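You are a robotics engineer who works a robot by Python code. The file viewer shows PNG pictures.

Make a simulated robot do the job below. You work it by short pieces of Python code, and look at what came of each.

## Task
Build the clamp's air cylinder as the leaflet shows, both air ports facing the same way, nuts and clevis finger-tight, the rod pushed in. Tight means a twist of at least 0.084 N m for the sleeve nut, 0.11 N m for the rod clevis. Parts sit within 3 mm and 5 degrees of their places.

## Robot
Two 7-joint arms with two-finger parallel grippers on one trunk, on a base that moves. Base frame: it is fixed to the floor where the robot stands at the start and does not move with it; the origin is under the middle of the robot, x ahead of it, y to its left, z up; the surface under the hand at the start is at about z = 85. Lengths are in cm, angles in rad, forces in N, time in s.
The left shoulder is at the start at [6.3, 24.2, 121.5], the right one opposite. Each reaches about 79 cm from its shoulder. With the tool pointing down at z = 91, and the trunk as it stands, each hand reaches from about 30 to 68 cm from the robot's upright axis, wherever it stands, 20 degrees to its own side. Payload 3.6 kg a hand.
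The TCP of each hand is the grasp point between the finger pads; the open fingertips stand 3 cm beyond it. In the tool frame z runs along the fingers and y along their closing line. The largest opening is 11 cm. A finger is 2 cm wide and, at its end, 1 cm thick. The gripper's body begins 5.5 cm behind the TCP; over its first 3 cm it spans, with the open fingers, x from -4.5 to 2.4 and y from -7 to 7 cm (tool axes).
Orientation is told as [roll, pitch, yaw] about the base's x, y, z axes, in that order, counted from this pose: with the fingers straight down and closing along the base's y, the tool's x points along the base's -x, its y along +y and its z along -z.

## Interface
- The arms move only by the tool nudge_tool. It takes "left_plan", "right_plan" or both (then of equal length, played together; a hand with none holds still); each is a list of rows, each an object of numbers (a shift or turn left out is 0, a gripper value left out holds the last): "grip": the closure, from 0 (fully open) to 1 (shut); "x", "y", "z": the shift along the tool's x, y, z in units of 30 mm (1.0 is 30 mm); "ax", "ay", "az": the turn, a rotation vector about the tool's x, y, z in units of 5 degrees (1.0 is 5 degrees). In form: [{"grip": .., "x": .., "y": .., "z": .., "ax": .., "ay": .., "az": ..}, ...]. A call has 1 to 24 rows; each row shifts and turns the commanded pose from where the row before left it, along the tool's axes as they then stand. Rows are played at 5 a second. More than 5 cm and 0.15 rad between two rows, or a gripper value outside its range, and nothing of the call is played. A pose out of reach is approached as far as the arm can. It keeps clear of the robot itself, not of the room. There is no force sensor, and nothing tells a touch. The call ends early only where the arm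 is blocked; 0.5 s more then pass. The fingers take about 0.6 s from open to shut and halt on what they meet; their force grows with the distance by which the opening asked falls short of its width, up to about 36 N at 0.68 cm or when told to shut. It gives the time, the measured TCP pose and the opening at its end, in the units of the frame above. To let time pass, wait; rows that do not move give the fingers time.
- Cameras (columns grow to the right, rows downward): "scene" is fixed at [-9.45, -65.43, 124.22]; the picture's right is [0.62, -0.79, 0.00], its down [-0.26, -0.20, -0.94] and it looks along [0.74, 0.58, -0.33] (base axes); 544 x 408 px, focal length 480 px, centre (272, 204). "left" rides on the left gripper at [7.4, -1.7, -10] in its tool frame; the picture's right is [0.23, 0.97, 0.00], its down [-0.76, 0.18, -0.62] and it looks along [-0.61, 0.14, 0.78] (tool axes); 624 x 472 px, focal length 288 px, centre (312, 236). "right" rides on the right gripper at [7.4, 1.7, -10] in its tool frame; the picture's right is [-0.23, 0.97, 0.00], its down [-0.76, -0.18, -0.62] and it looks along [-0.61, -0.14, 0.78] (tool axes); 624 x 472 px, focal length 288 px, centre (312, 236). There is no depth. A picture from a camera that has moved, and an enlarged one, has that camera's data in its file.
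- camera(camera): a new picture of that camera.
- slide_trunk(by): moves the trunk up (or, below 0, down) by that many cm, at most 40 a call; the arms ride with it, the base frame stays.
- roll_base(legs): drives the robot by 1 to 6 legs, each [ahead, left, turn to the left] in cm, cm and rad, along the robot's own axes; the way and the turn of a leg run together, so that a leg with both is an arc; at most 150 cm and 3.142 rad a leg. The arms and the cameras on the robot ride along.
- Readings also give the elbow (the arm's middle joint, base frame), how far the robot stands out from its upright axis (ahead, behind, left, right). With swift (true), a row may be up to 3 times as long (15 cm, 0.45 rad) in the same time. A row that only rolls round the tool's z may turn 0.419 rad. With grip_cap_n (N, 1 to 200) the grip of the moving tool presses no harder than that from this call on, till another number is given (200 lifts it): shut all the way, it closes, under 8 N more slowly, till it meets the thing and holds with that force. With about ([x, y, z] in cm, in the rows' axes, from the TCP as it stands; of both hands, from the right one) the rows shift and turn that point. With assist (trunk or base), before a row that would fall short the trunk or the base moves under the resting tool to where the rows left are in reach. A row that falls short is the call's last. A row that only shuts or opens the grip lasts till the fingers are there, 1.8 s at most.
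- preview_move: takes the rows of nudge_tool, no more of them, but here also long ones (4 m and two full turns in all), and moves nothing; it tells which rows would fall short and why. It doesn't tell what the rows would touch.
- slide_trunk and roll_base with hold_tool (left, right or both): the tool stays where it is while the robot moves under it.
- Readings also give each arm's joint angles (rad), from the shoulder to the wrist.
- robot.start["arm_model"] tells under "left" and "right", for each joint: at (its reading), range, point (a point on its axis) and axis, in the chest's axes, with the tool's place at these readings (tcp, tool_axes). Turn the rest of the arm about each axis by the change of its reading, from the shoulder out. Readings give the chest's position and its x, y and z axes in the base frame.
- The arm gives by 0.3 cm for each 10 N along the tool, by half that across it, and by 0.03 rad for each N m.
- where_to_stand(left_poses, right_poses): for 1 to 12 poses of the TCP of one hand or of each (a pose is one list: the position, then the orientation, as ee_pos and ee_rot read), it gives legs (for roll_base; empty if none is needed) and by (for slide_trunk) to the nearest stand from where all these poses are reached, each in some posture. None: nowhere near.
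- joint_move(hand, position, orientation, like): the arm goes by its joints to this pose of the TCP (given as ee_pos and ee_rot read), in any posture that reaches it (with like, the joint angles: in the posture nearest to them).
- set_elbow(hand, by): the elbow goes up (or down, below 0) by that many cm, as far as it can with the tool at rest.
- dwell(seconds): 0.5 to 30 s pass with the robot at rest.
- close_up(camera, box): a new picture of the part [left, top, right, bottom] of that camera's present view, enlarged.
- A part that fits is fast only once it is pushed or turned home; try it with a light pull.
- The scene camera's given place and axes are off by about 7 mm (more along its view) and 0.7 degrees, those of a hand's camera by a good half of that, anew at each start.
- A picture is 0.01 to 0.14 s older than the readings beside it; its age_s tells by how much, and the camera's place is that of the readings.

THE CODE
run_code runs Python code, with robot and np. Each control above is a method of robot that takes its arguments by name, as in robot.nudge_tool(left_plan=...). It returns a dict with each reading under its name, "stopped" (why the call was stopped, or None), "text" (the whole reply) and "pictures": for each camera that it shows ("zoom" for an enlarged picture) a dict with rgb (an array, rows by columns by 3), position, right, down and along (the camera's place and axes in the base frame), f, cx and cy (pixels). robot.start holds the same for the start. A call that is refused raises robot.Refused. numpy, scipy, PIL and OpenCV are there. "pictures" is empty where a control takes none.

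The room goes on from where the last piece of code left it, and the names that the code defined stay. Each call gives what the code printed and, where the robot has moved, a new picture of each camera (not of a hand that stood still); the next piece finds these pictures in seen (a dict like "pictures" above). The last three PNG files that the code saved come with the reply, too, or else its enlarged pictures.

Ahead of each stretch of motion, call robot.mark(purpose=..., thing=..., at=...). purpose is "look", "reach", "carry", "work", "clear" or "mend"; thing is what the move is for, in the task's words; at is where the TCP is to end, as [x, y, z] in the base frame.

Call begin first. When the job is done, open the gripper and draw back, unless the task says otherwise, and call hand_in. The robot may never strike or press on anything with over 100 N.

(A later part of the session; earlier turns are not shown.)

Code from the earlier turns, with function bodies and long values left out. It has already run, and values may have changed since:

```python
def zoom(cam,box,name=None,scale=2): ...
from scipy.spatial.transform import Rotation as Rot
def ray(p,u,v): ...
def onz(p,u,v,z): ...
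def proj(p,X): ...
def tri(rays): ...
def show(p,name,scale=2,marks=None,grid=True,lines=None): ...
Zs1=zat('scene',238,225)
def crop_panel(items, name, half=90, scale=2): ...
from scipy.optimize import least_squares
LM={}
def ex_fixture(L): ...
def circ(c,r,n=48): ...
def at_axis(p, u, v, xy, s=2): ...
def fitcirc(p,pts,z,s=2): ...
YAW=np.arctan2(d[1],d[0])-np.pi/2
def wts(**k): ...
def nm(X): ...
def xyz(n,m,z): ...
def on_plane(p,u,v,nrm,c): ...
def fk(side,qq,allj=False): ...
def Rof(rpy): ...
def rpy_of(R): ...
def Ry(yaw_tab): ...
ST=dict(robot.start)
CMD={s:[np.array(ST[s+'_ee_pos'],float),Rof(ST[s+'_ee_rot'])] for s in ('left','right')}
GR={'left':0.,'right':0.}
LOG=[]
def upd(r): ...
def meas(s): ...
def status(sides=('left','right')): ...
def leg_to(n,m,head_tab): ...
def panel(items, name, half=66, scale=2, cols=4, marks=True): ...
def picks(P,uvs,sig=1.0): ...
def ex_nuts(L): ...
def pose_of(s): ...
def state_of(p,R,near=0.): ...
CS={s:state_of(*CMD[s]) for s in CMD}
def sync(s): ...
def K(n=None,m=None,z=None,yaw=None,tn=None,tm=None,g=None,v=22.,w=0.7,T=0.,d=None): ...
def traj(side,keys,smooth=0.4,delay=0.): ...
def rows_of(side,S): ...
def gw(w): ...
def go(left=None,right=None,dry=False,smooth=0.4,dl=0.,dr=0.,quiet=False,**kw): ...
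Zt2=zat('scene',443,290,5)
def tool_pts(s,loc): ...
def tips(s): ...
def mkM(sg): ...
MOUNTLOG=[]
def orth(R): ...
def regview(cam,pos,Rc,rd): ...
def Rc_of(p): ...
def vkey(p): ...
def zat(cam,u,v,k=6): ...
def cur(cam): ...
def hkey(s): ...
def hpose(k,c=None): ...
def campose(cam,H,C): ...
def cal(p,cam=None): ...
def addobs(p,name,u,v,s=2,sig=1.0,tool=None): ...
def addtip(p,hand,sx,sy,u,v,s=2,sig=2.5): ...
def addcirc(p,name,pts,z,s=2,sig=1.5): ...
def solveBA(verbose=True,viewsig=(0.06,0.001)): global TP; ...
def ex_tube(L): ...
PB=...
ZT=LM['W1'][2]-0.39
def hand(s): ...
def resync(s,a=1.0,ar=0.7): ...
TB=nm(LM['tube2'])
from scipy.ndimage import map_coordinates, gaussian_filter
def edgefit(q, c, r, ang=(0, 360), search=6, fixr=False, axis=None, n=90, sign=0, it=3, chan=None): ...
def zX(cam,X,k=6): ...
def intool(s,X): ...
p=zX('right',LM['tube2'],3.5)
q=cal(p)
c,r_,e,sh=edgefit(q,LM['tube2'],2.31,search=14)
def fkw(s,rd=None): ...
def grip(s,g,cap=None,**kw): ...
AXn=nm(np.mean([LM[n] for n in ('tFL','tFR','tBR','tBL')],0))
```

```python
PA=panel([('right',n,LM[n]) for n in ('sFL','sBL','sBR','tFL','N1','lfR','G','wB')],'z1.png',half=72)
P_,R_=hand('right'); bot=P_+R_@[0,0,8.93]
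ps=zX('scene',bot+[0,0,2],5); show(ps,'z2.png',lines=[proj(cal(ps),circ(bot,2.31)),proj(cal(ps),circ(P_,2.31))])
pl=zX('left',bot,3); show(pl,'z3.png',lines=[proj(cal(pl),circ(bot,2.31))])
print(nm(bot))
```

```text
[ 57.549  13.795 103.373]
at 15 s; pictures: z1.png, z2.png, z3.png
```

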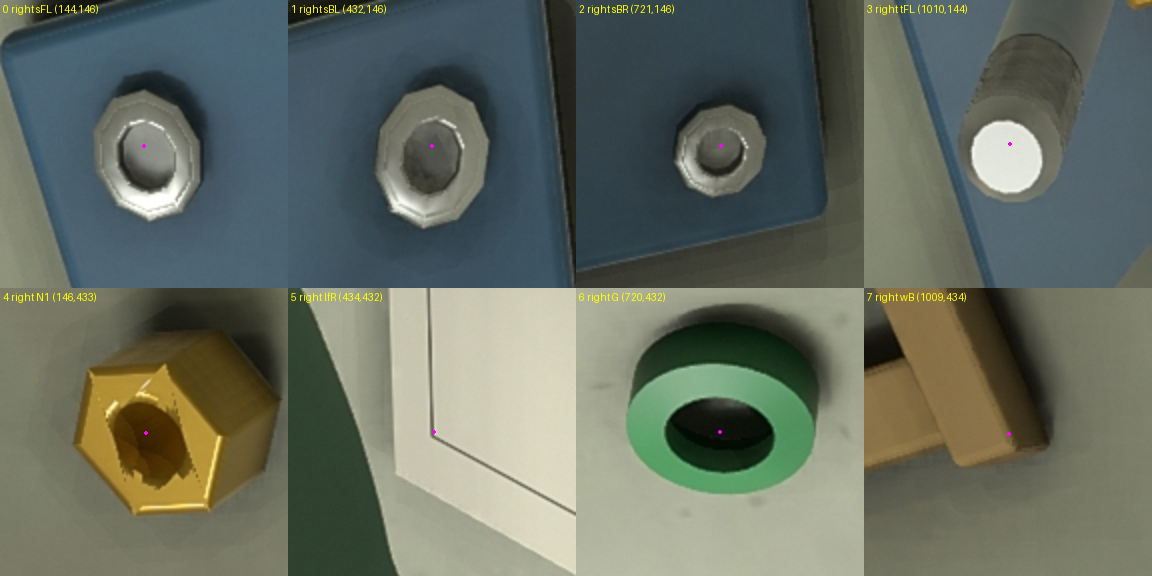

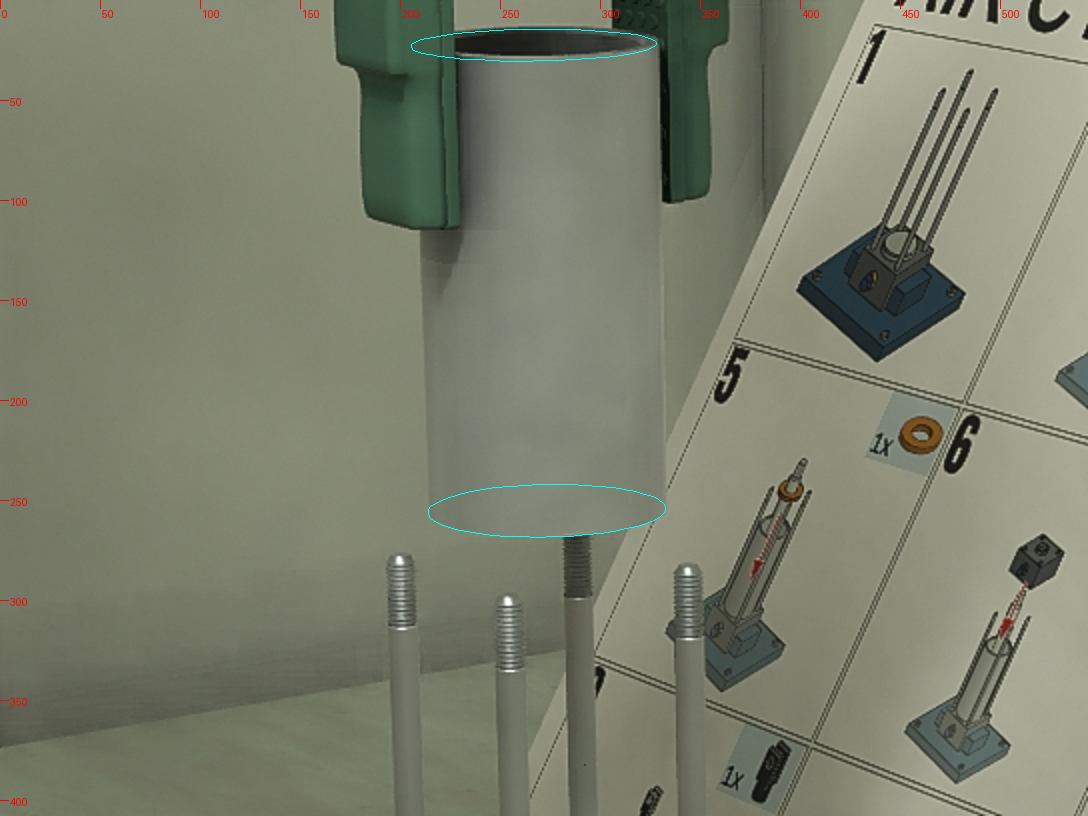

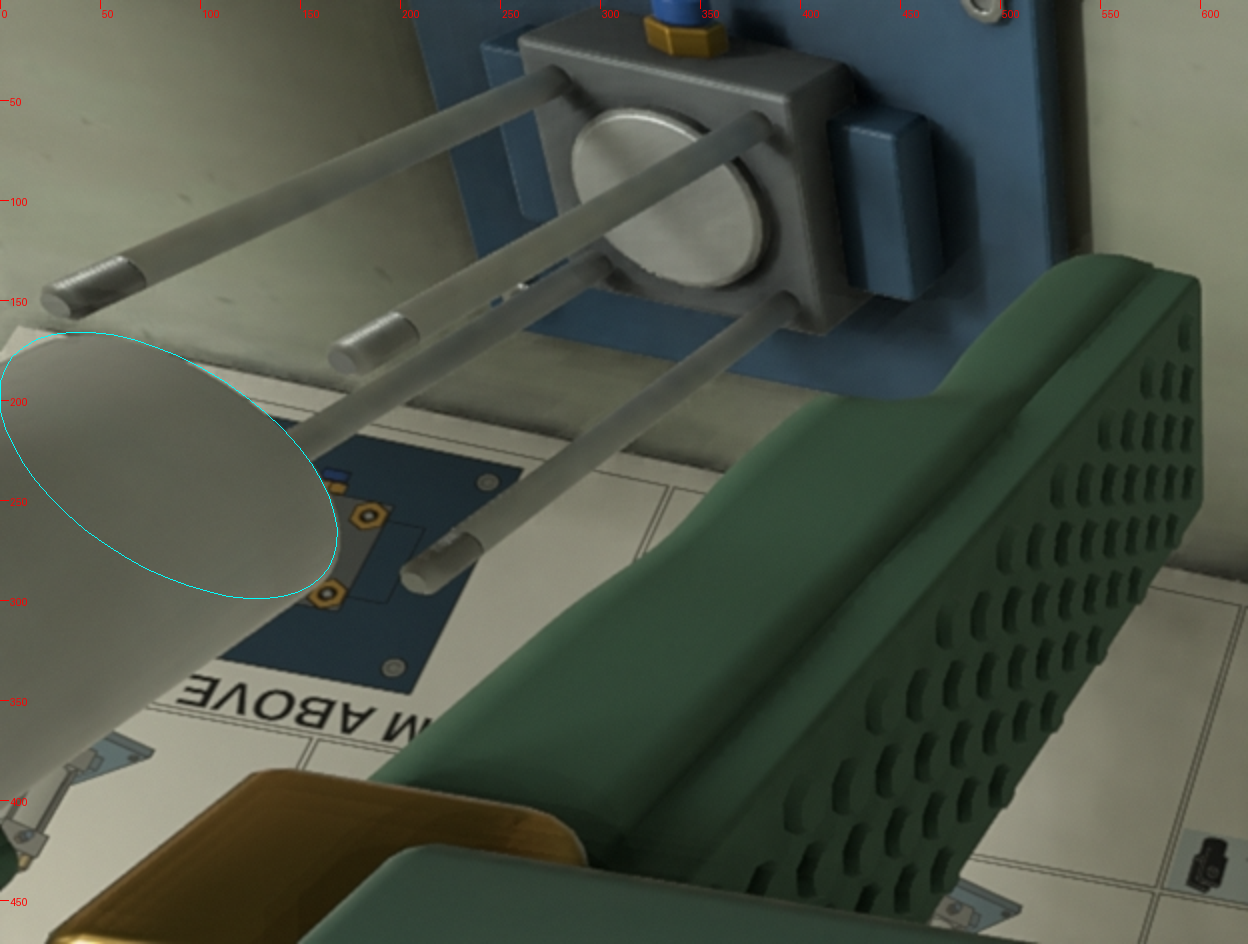

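```python
picks(PA,[(148,156),(432,156),(720,151),(1006,157),(150,442),(433,436),(720,435),None])
solveBA(verbose=1); resync('right')
AXn=nm(np.mean([LM[n] for n in ('tFL','tFR','tBR','tBL')],0)); d=nm(LM['tFL']-LM['tFR']+LM['tBL']-LM['tBR']); FY=float(np.arctan2(-d[0],d[1])); print(AXn,FY,nm(LM['spig']))
r=go(None,[K(AXn[0],AXn[1],112.0,yaw=-np.pi/2+FY,tn=0,tm=0,T=0.4),K(z=99.0,v=9)])
P_,R_=hand('right'); bot=P_+R_@[0,0,8.93]; print(nm(bot))
ps=zX('scene',bot+[0,0,1],6); show(ps,'z2.png',lines=[proj(cal(ps),circ(bot,2.31))])
pl=zX('left',bot,6); show(pl,'z3.png',lines=[proj(cal(pl),circ(bot,2.31))])
```

```text
scene [-0.788 -0.091  0.555] [-6.1 10.7  5.4 -0.9] sd [0.11 0.12 0.26] [1.  1.2 0.8 2.9]
left [-0.103  0.433  0.508] [ 0.5 -2.8 -0.7 -0.1] sd [0.02 0.05 0.09] [1.1 1.2 1.  1.7]
right [ 0.357 -0.065 -0.34 ] [ 2.7 -0.8  1.  -0.9] sd [0.02 0.05 0.1 ] [0.9 1.1 1.1 1.6]
TP [0.966 3.014 0.065] rms cm 0.015530460956810245 norm 0.4236918516581338
resync right [-0.035 -0.247  0.003] [ 1.3 -1.1  4.9]
[ 57.57   14.038 102.319] -0.005741794807199261 [57.571 14.036 89.566]
>> ["right joints allow a turn about the tool's z of: [4.014, -2.269]"]
right nm [57.562 13.981 98.86 ] err [-0.008 -0.057 -0.14 ] roterr [ 0.001 -0.     0.001] yawT -1.575 w 4.54 q [1.543, -0.014, -1.494, 1.325, -2.377, 1.963, -0.885] elb [ 47.6 -13.6 117.5]
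t 17.3 stopped None chest [ 14.923   7.847 121.85 ]
[57.53  14.043 89.991]
at 17 s; pictures: scene, right, z2.png, z3.png
```

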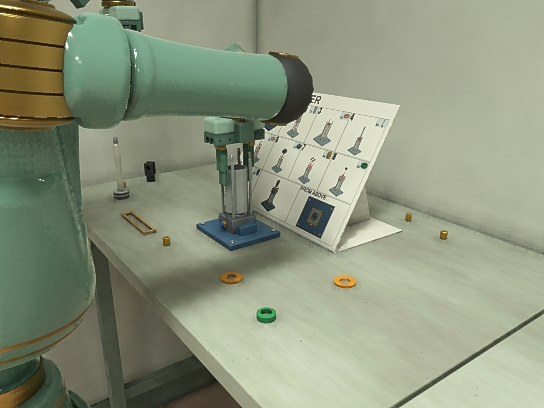

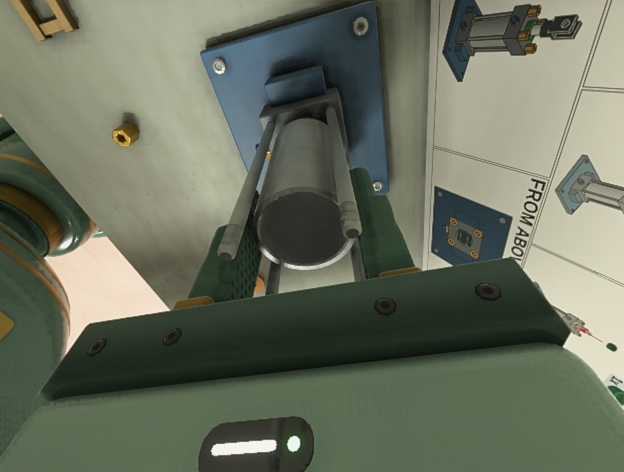

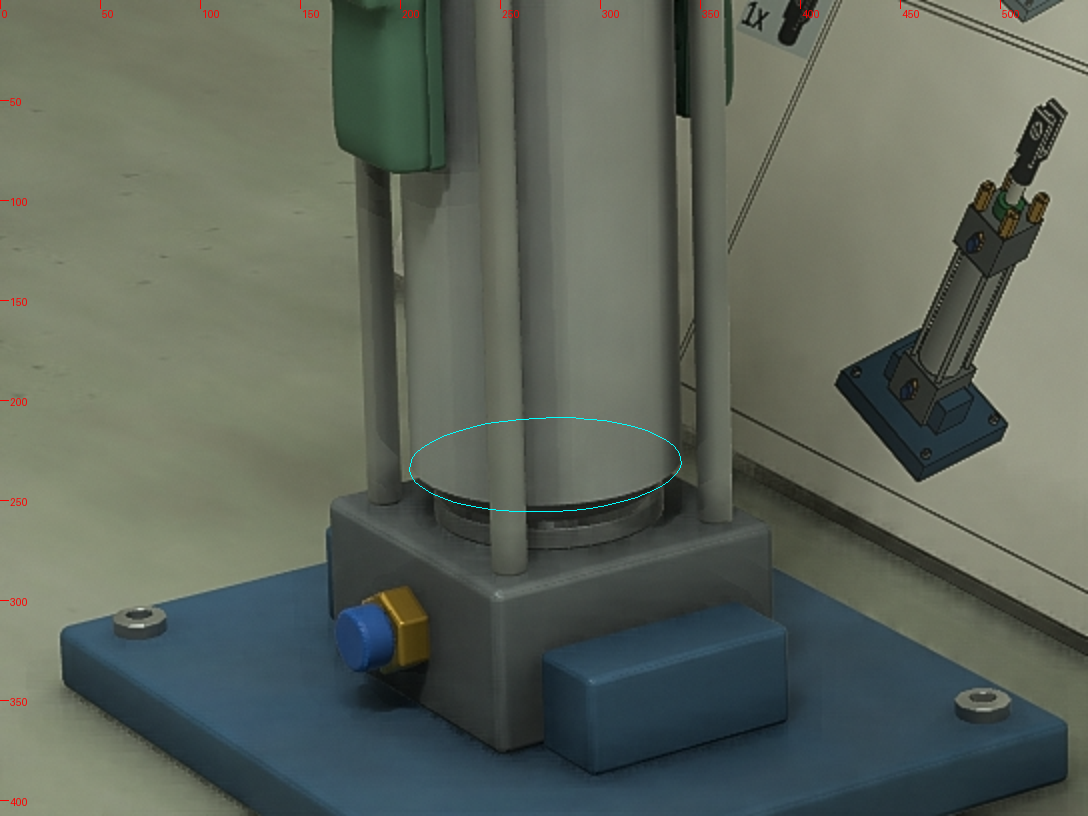

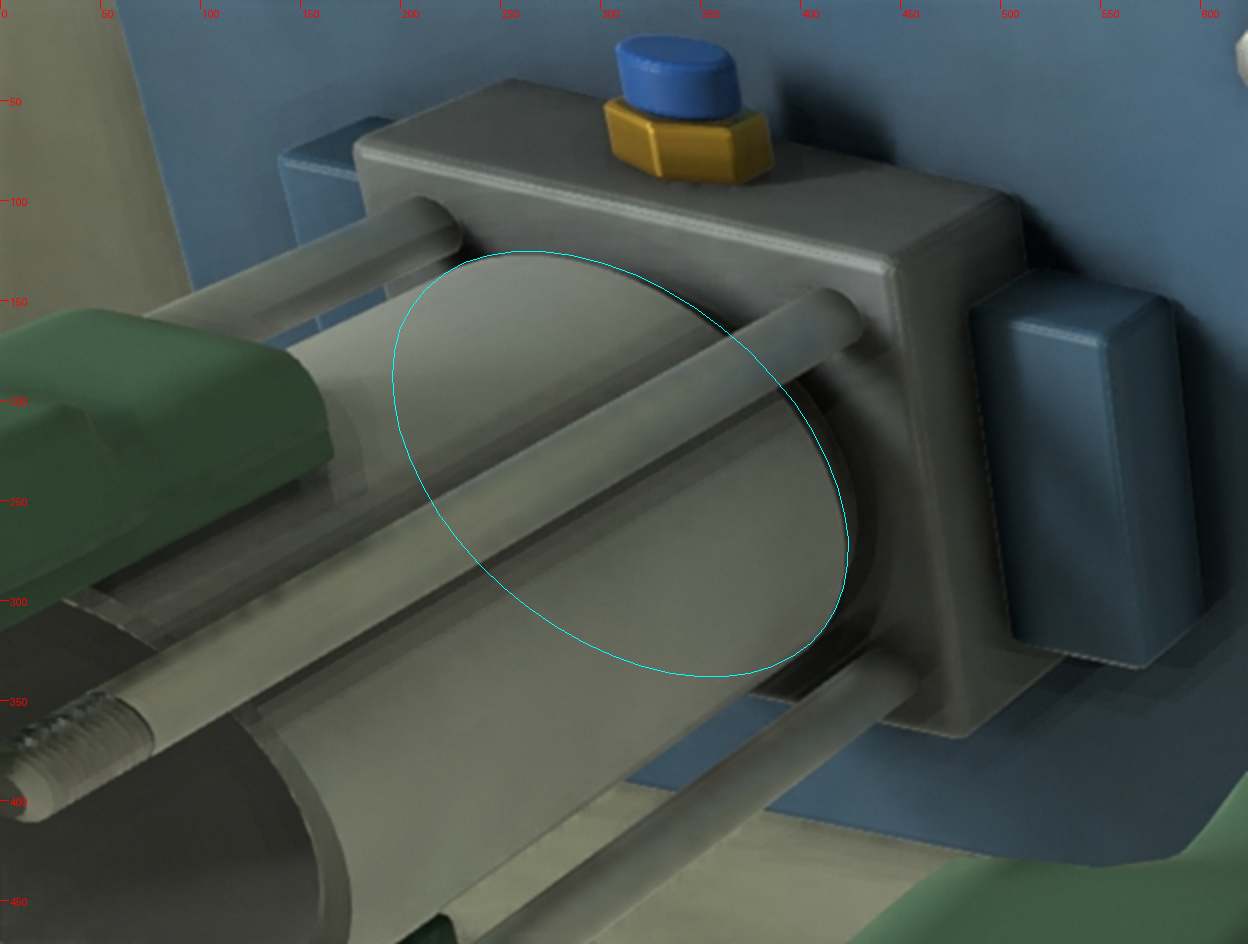

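```python
r=go(None,[K(d=[0.04,0,-1.15],v=2.5)])
P_,R_=hand('right'); bot=P_+R_@[0,0,8.85]; print(nm(bot))
ps=zX('scene',bot+[0,0,1],6); show(ps,'z2.png')
```

```text
>> ["right joints allow a turn about the tool's z of: [4.014, -2.269]"]
right nm [57.586 14.009 98.   ] err [-0.024 -0.029  0.15 ] roterr [ 0.006 -0.006  0.002] yawT -1.574 w 4.54 q [1.525, -0.01, -1.499, 1.326, -2.384, 1.943, -0.878] elb [ 47.9 -13.3 116.6]
t 18.5 stopped None chest [ 14.905   7.873 121.86 ]
[57.565 13.977 89.229]
at 19 s; pictures: scene, right, z2.png
```

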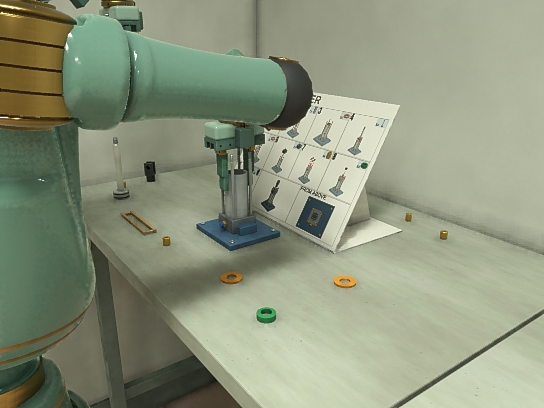

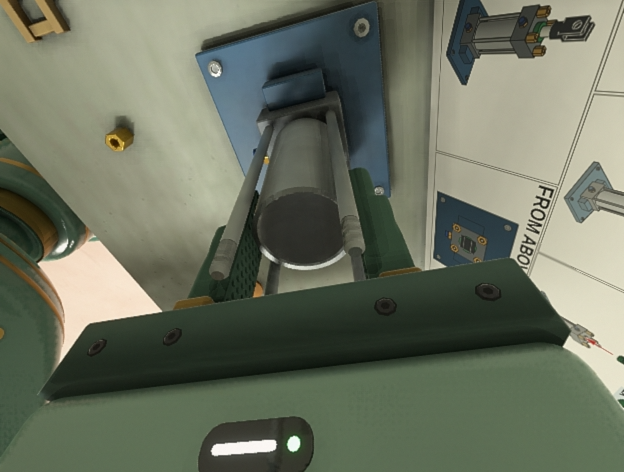

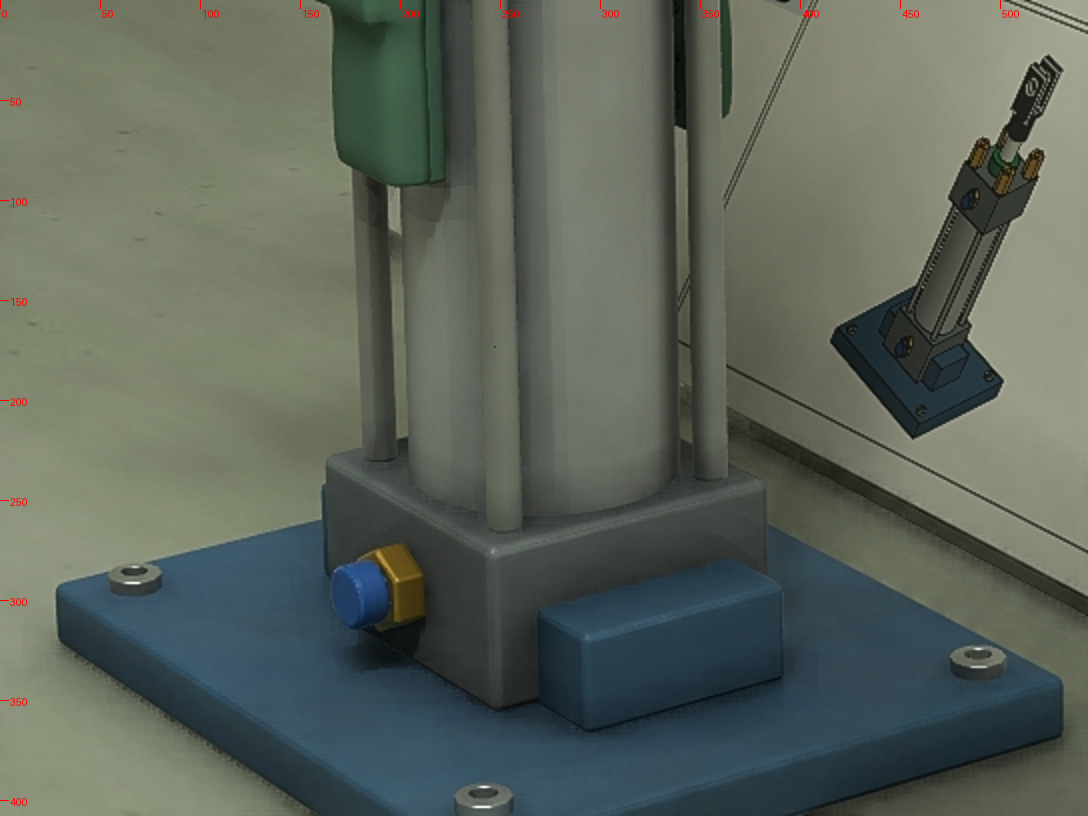

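```python
AX=xyz(*AXn); q=cal(ps)
for z in (89.19,): 
    e=onz(q,560/2,514/2,z); print('bottom edge radius',np.linalg.norm((e-AX)[:2]))
for n in ('W1','W2'):
    p=zX('scene',LM[n]); q=cal(p)
    print(n,[np.round(edgefit(q,LM[n],r0,search=4)[1:],3) for r0 in (1.86,0.88)])
def ring_in(cam,c,r,k=6,name=None,**kw):
    p=zX(cam,c,k); q=cal(p); o=edgefit(q,c,r,**kw)
    if name: show(p,name,lines=[proj(q,circ(o[0],o[1]))])
    return o,p
o,p=ring_in('right',np.r_[AX[:2],98.1],2.3,3,'z1.png',search=12); print(nm(o[0]),o[1:])
```

```text
bottom edge radius 2.3918061967390587
W1 [array([1.841, 0.027, 1.   ]), array([0.884, 0.246, 0.989])]
W2 [array([1.838, 0.033, 1.   ]), array([0.886, 0.248, 1.   ])]
[57.544 14.035 98.1  ] (np.float64(2.259204592550013), 0.9771958901707571, 0.32222222222222224)
at 19 s; pictures: z1.png
```

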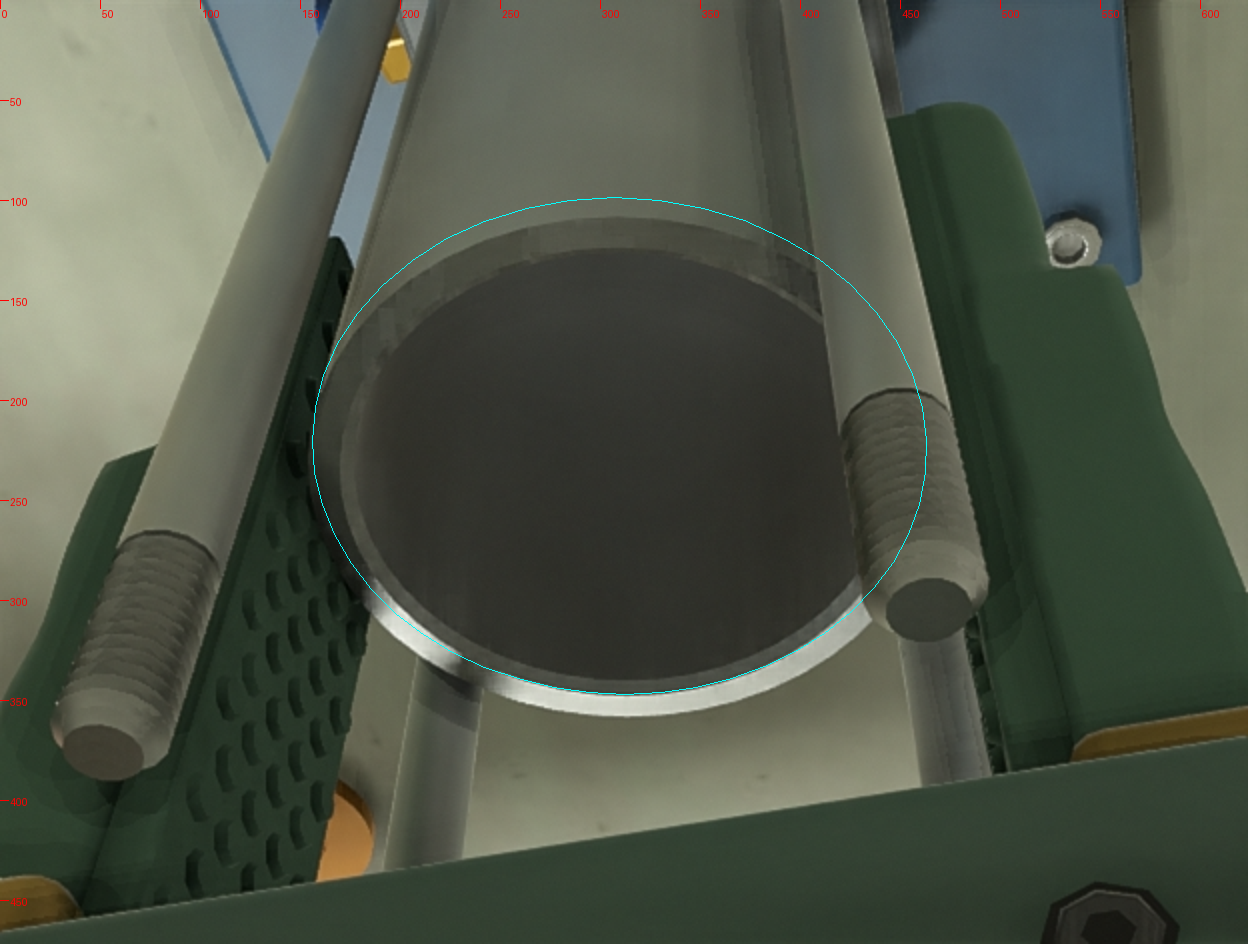

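```python
p=zX('scene',np.r_[AX[:2],93.8],6); q=cal(p)
show(p,'z1.png',lines=[proj(q,circ(np.r_[AX[:2],z],2.3)) for z in (89.19,98.11)])
p=zX('left',np.r_[AX[:2],93.8],3); q=cal(p)
show(p,'z2.png',lines=[proj(q,circ(np.r_[AX[:2],z],2.3)) for z in (89.19,98.11)])
q=cal(Zs1) ; print('cap top',at_axis(q,493,335,LM['tFR']),at_axis(q,368,265,LM['tFL']),at_axis(q,700,285,LM['tBR']))
q=cal(Zt2); c=LM['tube2']; 
for z in (84.9,84.97,85.05): print(z,fitcirc(q,[(348,658),(380,712),(460,752),(560,768),(640,757),(679,720)],z)[0]-c[:2])
```

```text
cap top [56.63  -4.309 89.199] [57.815 -0.388 89.191] [60.56  -5.516 89.17 ]
84.9 [0.04  0.026]
84.97 [-0.073 -0.005]
85.05 [-0.201 -0.04 ]
at 19 s; pictures: z1.png, z2.png
```

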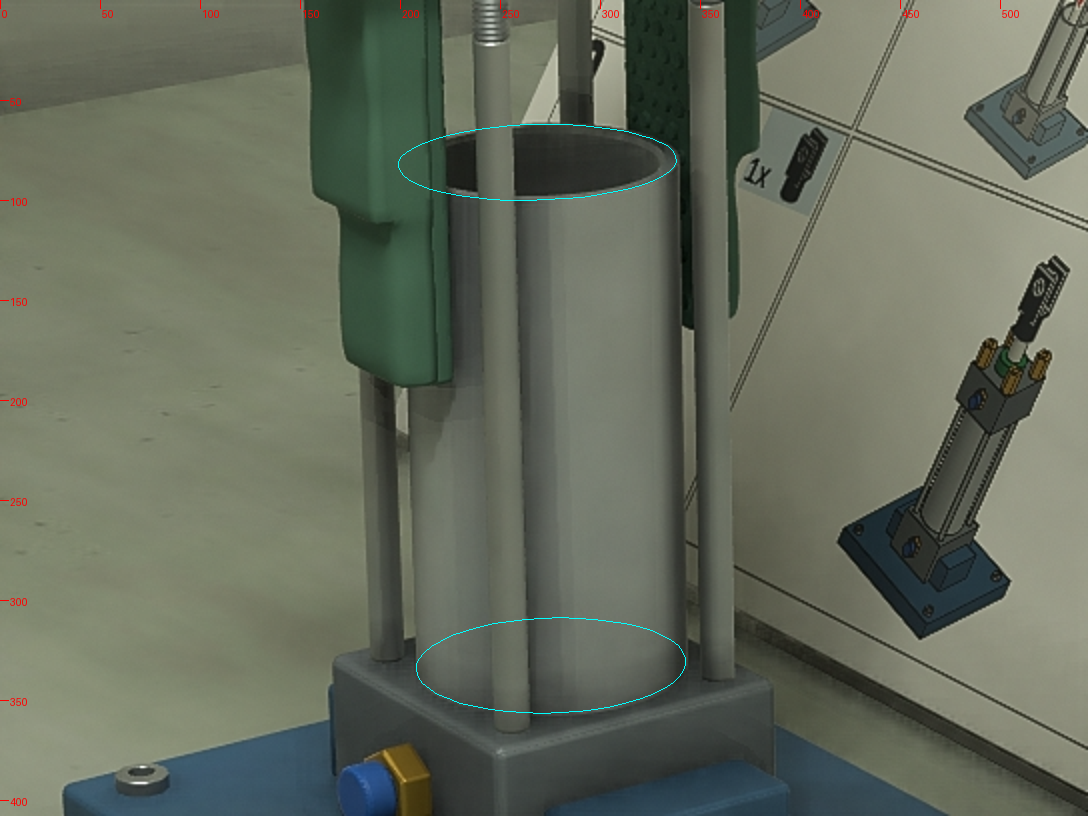

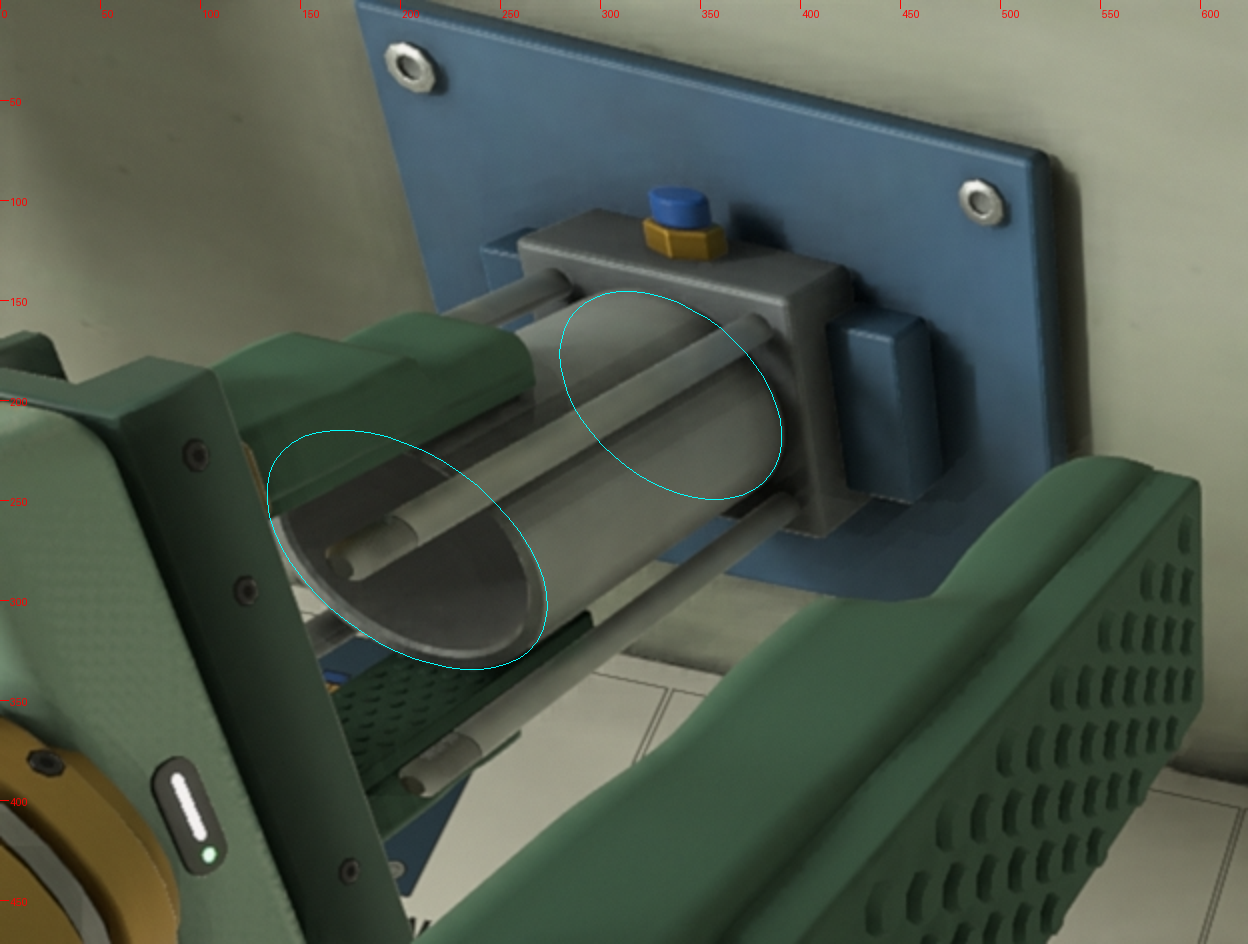

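```python
W1=nm(LM['W1']); W2=nm(LM['W2']); print(W1,W2,ZT)
robot.mark(purpose='clear',thing='cylinder tube',at=list(xyz(AXn[0],AXn[1],107)))
grip('right',gw(5.6))
robot.mark(purpose='reach',thing='first orange washer',at=list(xyz(W1[0],W1[1],88.0)))
r=go(None,[K(z=108,v=16),K(W1[0]+1,W1[1]+1.5,104),K(W1[0],W1[1],93),K(z=88.9,v=10)])
o,p=ring_in('right',LM['W1'],1.84,5,'z1.png',search=14,chan=(1,0,-1),sign=-1); print(nm(o[0]),o[1:],intool('right',o[0]))
show(zX('scene',LM['W1']+[0,0,1.5]),'z2.png')
```

```text
[46.106 -2.261 85.378] [ 60.598 -14.53   85.378] 84.96651215945802
grip right 5.62 t 19.1 None
>> ["right joints allow a turn about the tool's z of: [3.84, -2.967]"]
right nm [45.819 -2.456 89.14 ] err [-0.287 -0.195  0.24 ] roterr [-0.001  0.002  0.   ] yawT -1.576 w 5.62 q [1.272, 0.572, -1.587, 2.098, -2.592, 1.871, -0.634] elb [ 42.  -31.  110.2]
t 22.2 stopped None chest [ 15.049   7.739 121.83 ]
[46.032 -2.31  85.378] (np.float64(1.8391354824588724), 0.23460799799922902, 1.0) [0.191 0.194 3.75 ]
at 22 s; pictures: scene, right, z1.png, z2.png
```

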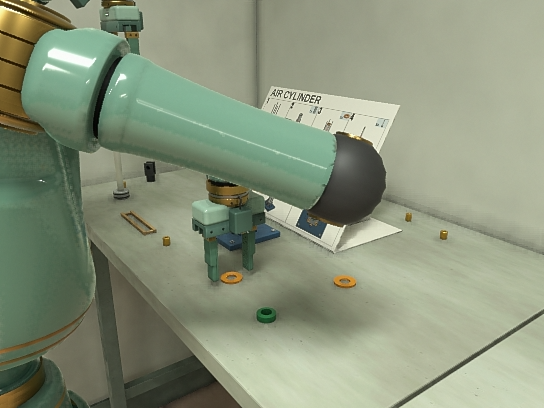

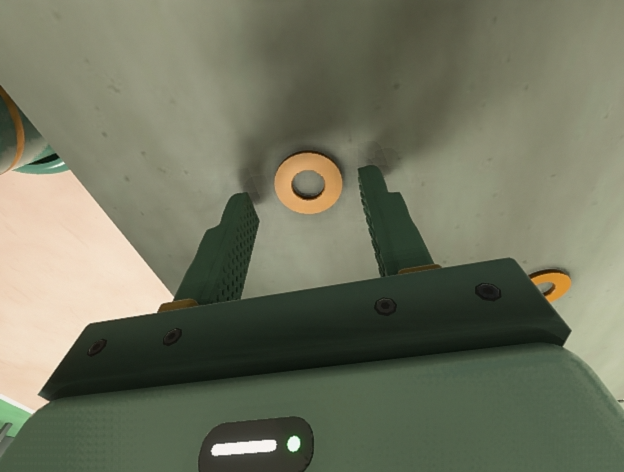

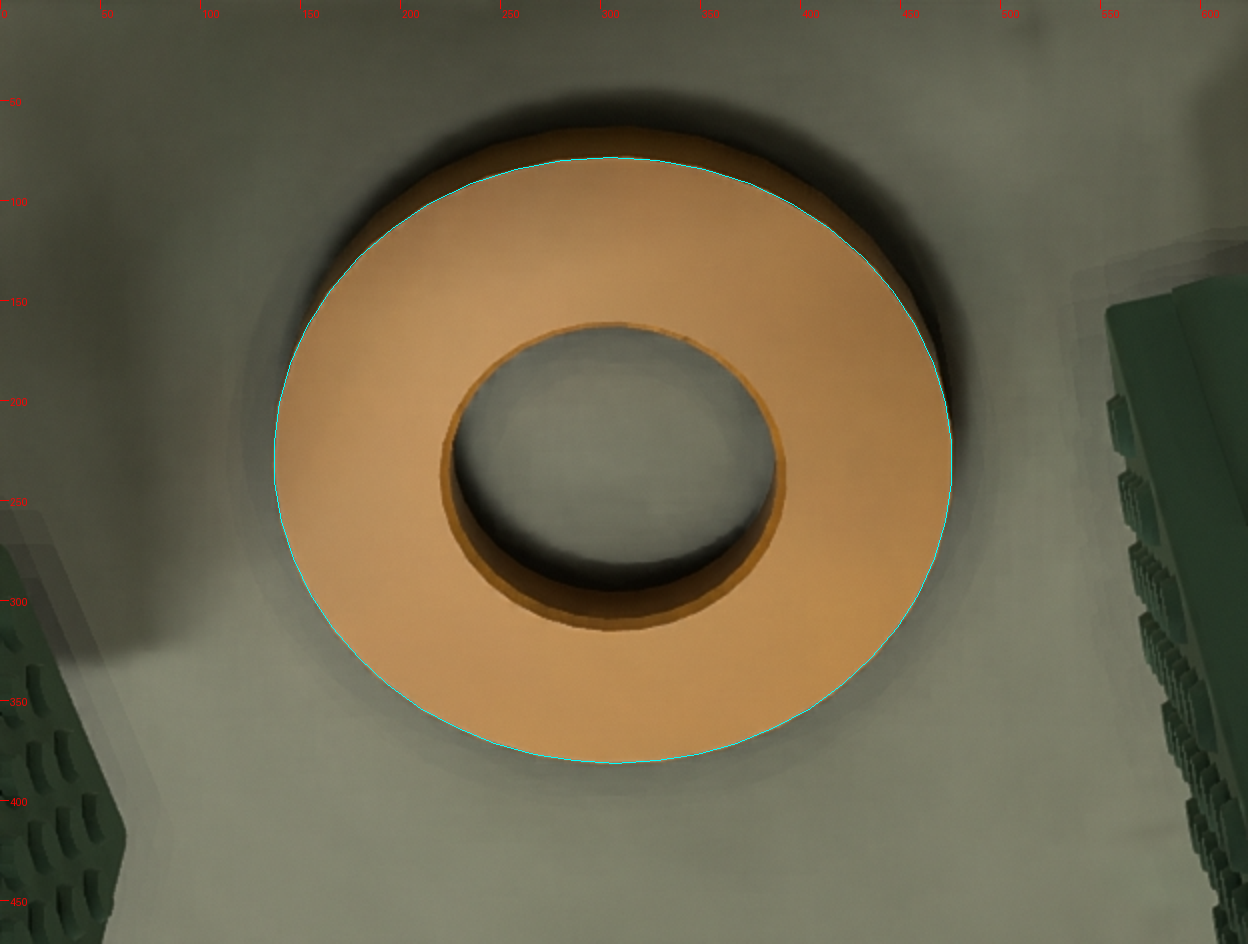

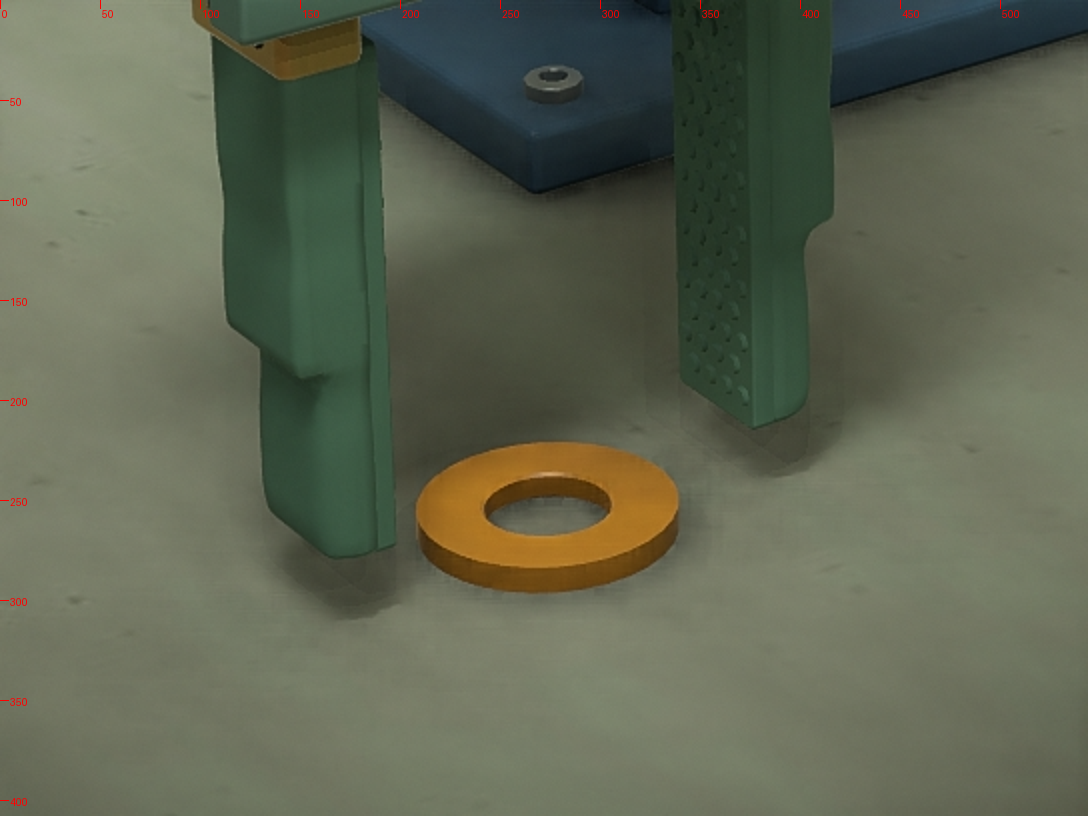

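```python
u,v=proj(cal(p),o[0]); addobs(p,'W1',u,v,1,1.0)
pz=zX('scene',LM['W1']+[0,0,1.5]); addtip(pz,'right',1,1,680,381); addtip(pz,'right',-1,1,753,430); addtip(pz,'right',-1,-1,396,547)
solveBA(verbose=1); resync('right'); print(intool('right',LM['W1']),nm(LM['W1']))
ZT=LM['W1'][2]-0.39; W1=nm(LM['W1'])
r=go(None,[K(W1[0],W1[1],ZT+3.01+0.05,g=gw(4.6),v=3)],smooth=0.2)
grip('right',1.0,cap=12)
o,p=ring_in('right',LM['W1'],1.84,5,'z1.png',search=14,chan=(1,0,-1),sign=-1); print(nm(o[0]),o[1:],intool('right',o[0]))
show(zX('scene',LM['W1']+[0,0,1.5]),'z2.png')
```

```text
scene [-0.804 -0.081  0.513] [-6.2 10.8  5.4 -1. ] sd [0.11 0.11 0.26] [1.  1.2 0.8 2.9]
left [-0.104  0.438  0.494] [ 0.8 -2.8 -0.6 -0.1] sd [0.02 0.05 0.08] [1.1 1.2 1.  1.7]
right [ 0.358 -0.064 -0.354] [ 2.8 -0.9  0.9 -0.9] sd [0.02 0.05 0.09] [0.9 1.  1.1 1.6]
TP [0.967 3.015 0.07 ] rms cm 0.01577190838006788 norm 0.41930385743943704
resync right [-0.204 -0.186  0.254] [-1.2  2.5  1.5]
[0.178 0.189 3.785] [46.084 -2.277 85.369]
>> ["right joints allow a turn about the tool's z of: [3.84, -2.967]"]
right nm [46.067 -2.237 87.96 ] err [-0.017  0.04  -0.079] roterr [-0.001 -0.    -0.001] yawT -1.576 w 4.66 q [1.253, 0.562, -1.597, 2.072, -2.606, 1.848, -0.634] elb [ 42.2 -30.6 109.7]
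t 23.0 stopped None chest [ 15.027   7.743 121.83 ]
grip right 3.57 t 24.2 None
[46.002 -2.288 85.369] (np.float64(1.8414606625196583), 0.2508851770871106, 0.7888888888888889) [-0.06  -0.005  2.676]
at 24 s; pictures: scene, right, z1.png, z2.png
```

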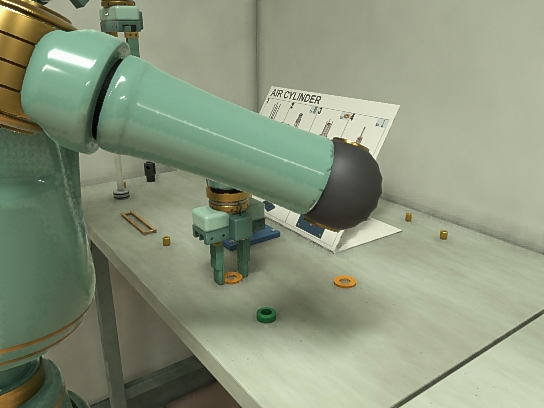

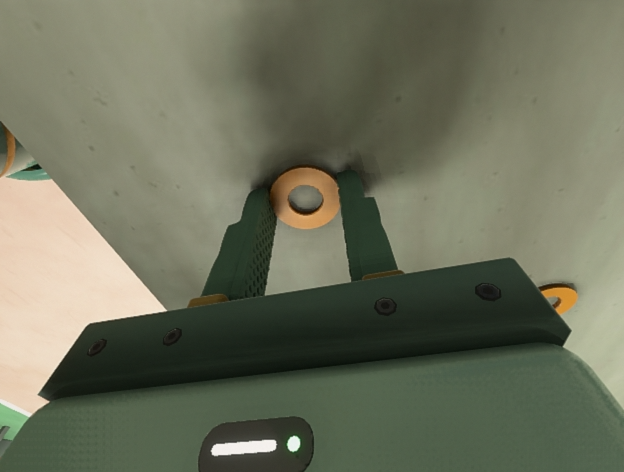

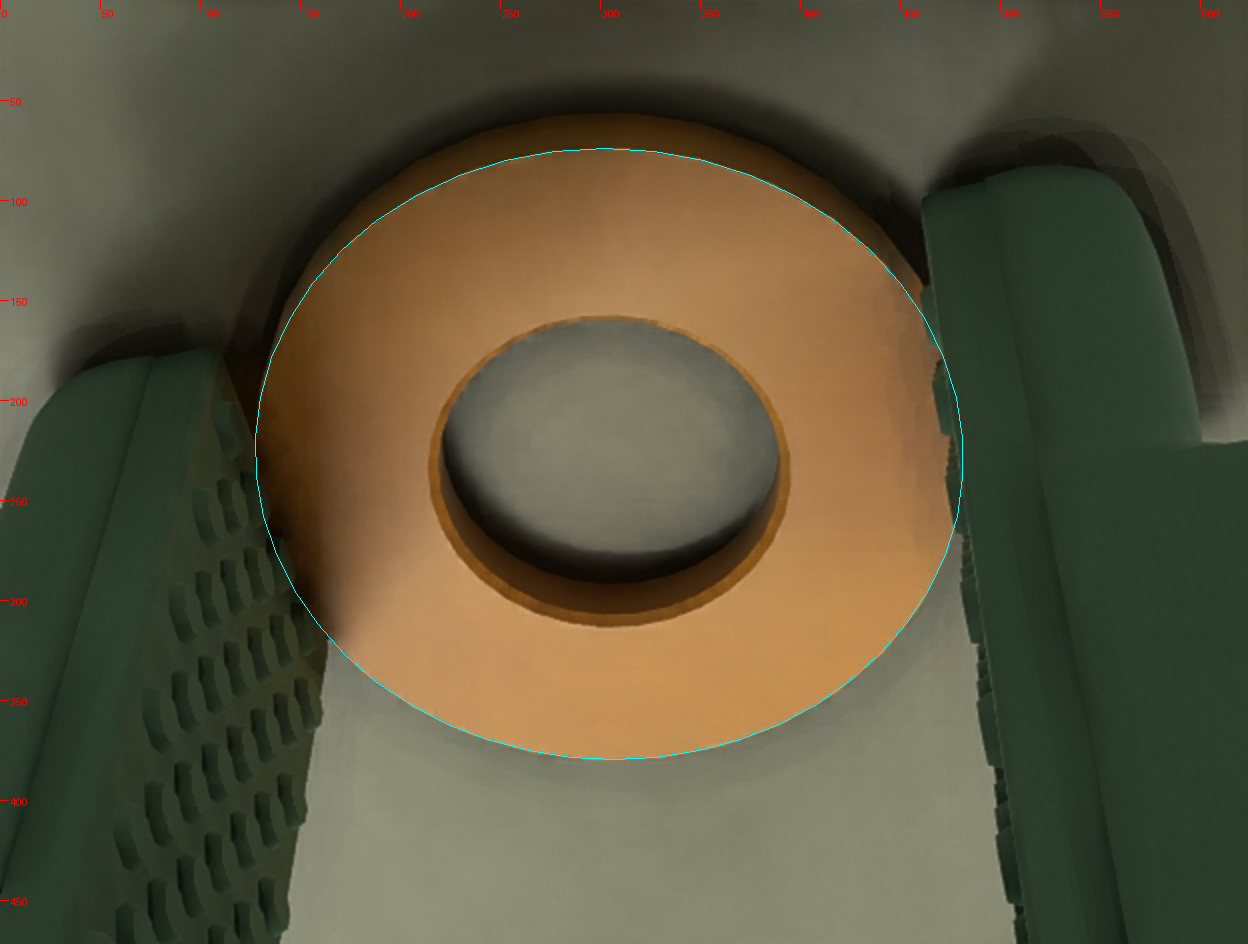

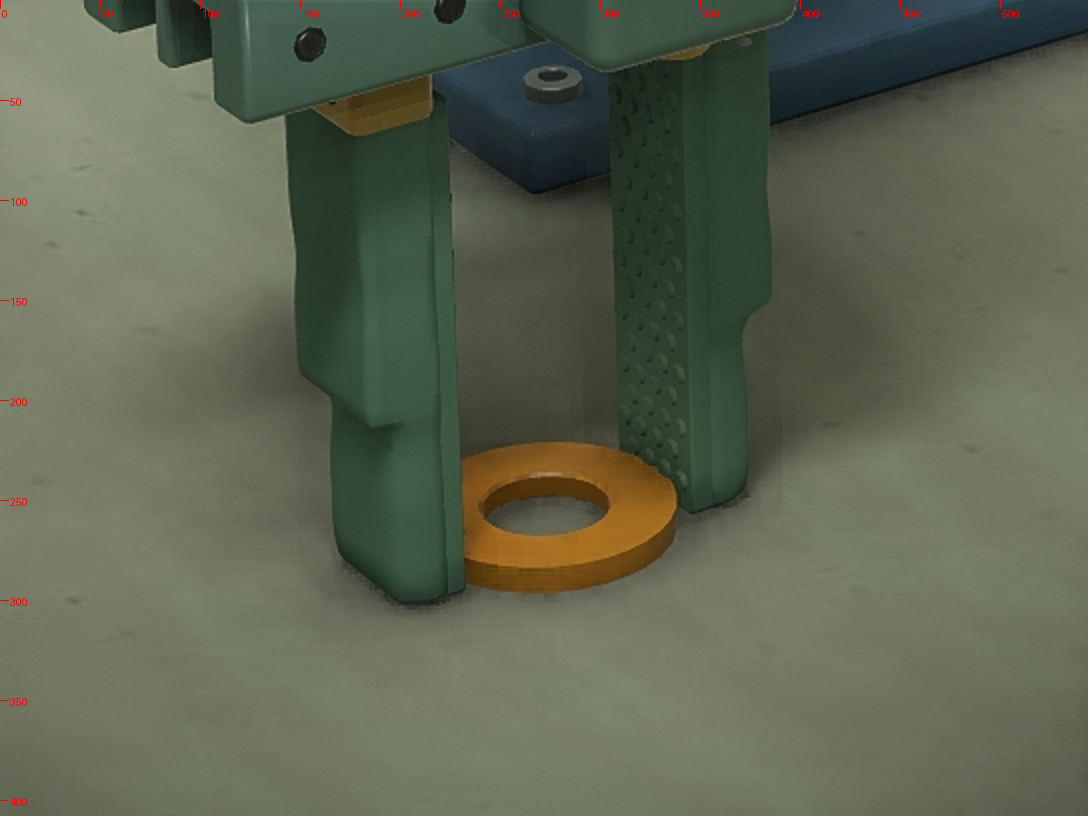

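```python
AXn=nm(np.mean([LM[n] for n in ('tFL','tFR','tBR','tBL')],0)); AX=xyz(*AXn); print(AXn)
robot.mark(purpose='carry',thing='first orange washer',at=list(xyz(AXn[0],AXn[1],101.3)))
r=go(None,[K(z=94,v=16),K(49,2,107.5),K(AXn[0]-0.5,AXn[1]-0.7,108.3),K(AXn[0],AXn[1]+0.06,106,v=8),K(z=102.1,v=8)])
def held_ring(s,loc,r,k=5,name=None,**kw):
    P_,R_=hand(s); c=P_+R_@np.array(loc,float); B=R_@np.diag([1,-1,-1])
    p=zX(s,c,k); q=cal(p); o=edgefit(q,c,r,axis=B,**kw)
    # put the centre where the known radius says it is along the line of sight
    c2=q['position']+(o[0]-q['position'])*r/o[1]
    if name: show(p,name,lines=[proj(q,o[0]+(circ([0,0,0],o[1]))@B.T)])
    return intool(s,o[0]),intool(s,c2),o[1:]
print(held_ring('right',[-0.06,0,2.68],1.84,name='z1.png',search=10,chan=(1,0,-1),sign=-1))
def scene_check(cs,rs,k=6,name='z2.png',cam='scene',at=None):
    p=zX(cam,np.mean(cs,0) if at is None else at,k); q=cal(p); show(p,name,lines=[proj(q,circ(c,r)) for c,r in zip(cs,rs)]); return p
wc=tool_pts2=lambda s,loc:(lambda H:H[0]+H[1]@np.array(loc,float))(hand(s))
W=wc('right',[-0.06,0,2.68]); print(nm(W))
ps=scene_check([W,np.r_[AX[:2],98.13]],[1.84,2.3])
PA=panel([('right',n,LM[n]) for n in ('sFL','sBL','tFL','tBL')],'z3.png',half=90)
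```

```text
[ 57.556  14.033 102.314]
>> ["right joints allow a turn about the tool's z of: [4.189, -2.269]"]
right nm [ 57.729  14.333 102.04 ] err [ 0.173  0.24  -0.06 ] roterr [ 0.001 -0.003  0.001] yawT -1.574 w 3.57 q [1.613, -0.026, -1.475, 1.314, -2.346, 2.018, -0.913] elb [ 48.1 -12.7 119.2]
t 27.6 stopped None chest [ 15.107   7.86  121.64 ]
(array([-0.064, -0.005,  2.68 ]), array([-0.055, -0.003,  2.666]), (np.float64(1.8420357802620944), 0.2266746838486821, 0.5333333333333333))
[57.722 14.256 99.339]
at 28 s; pictures: scene, right, z1.png, z2.png, z3.png
```

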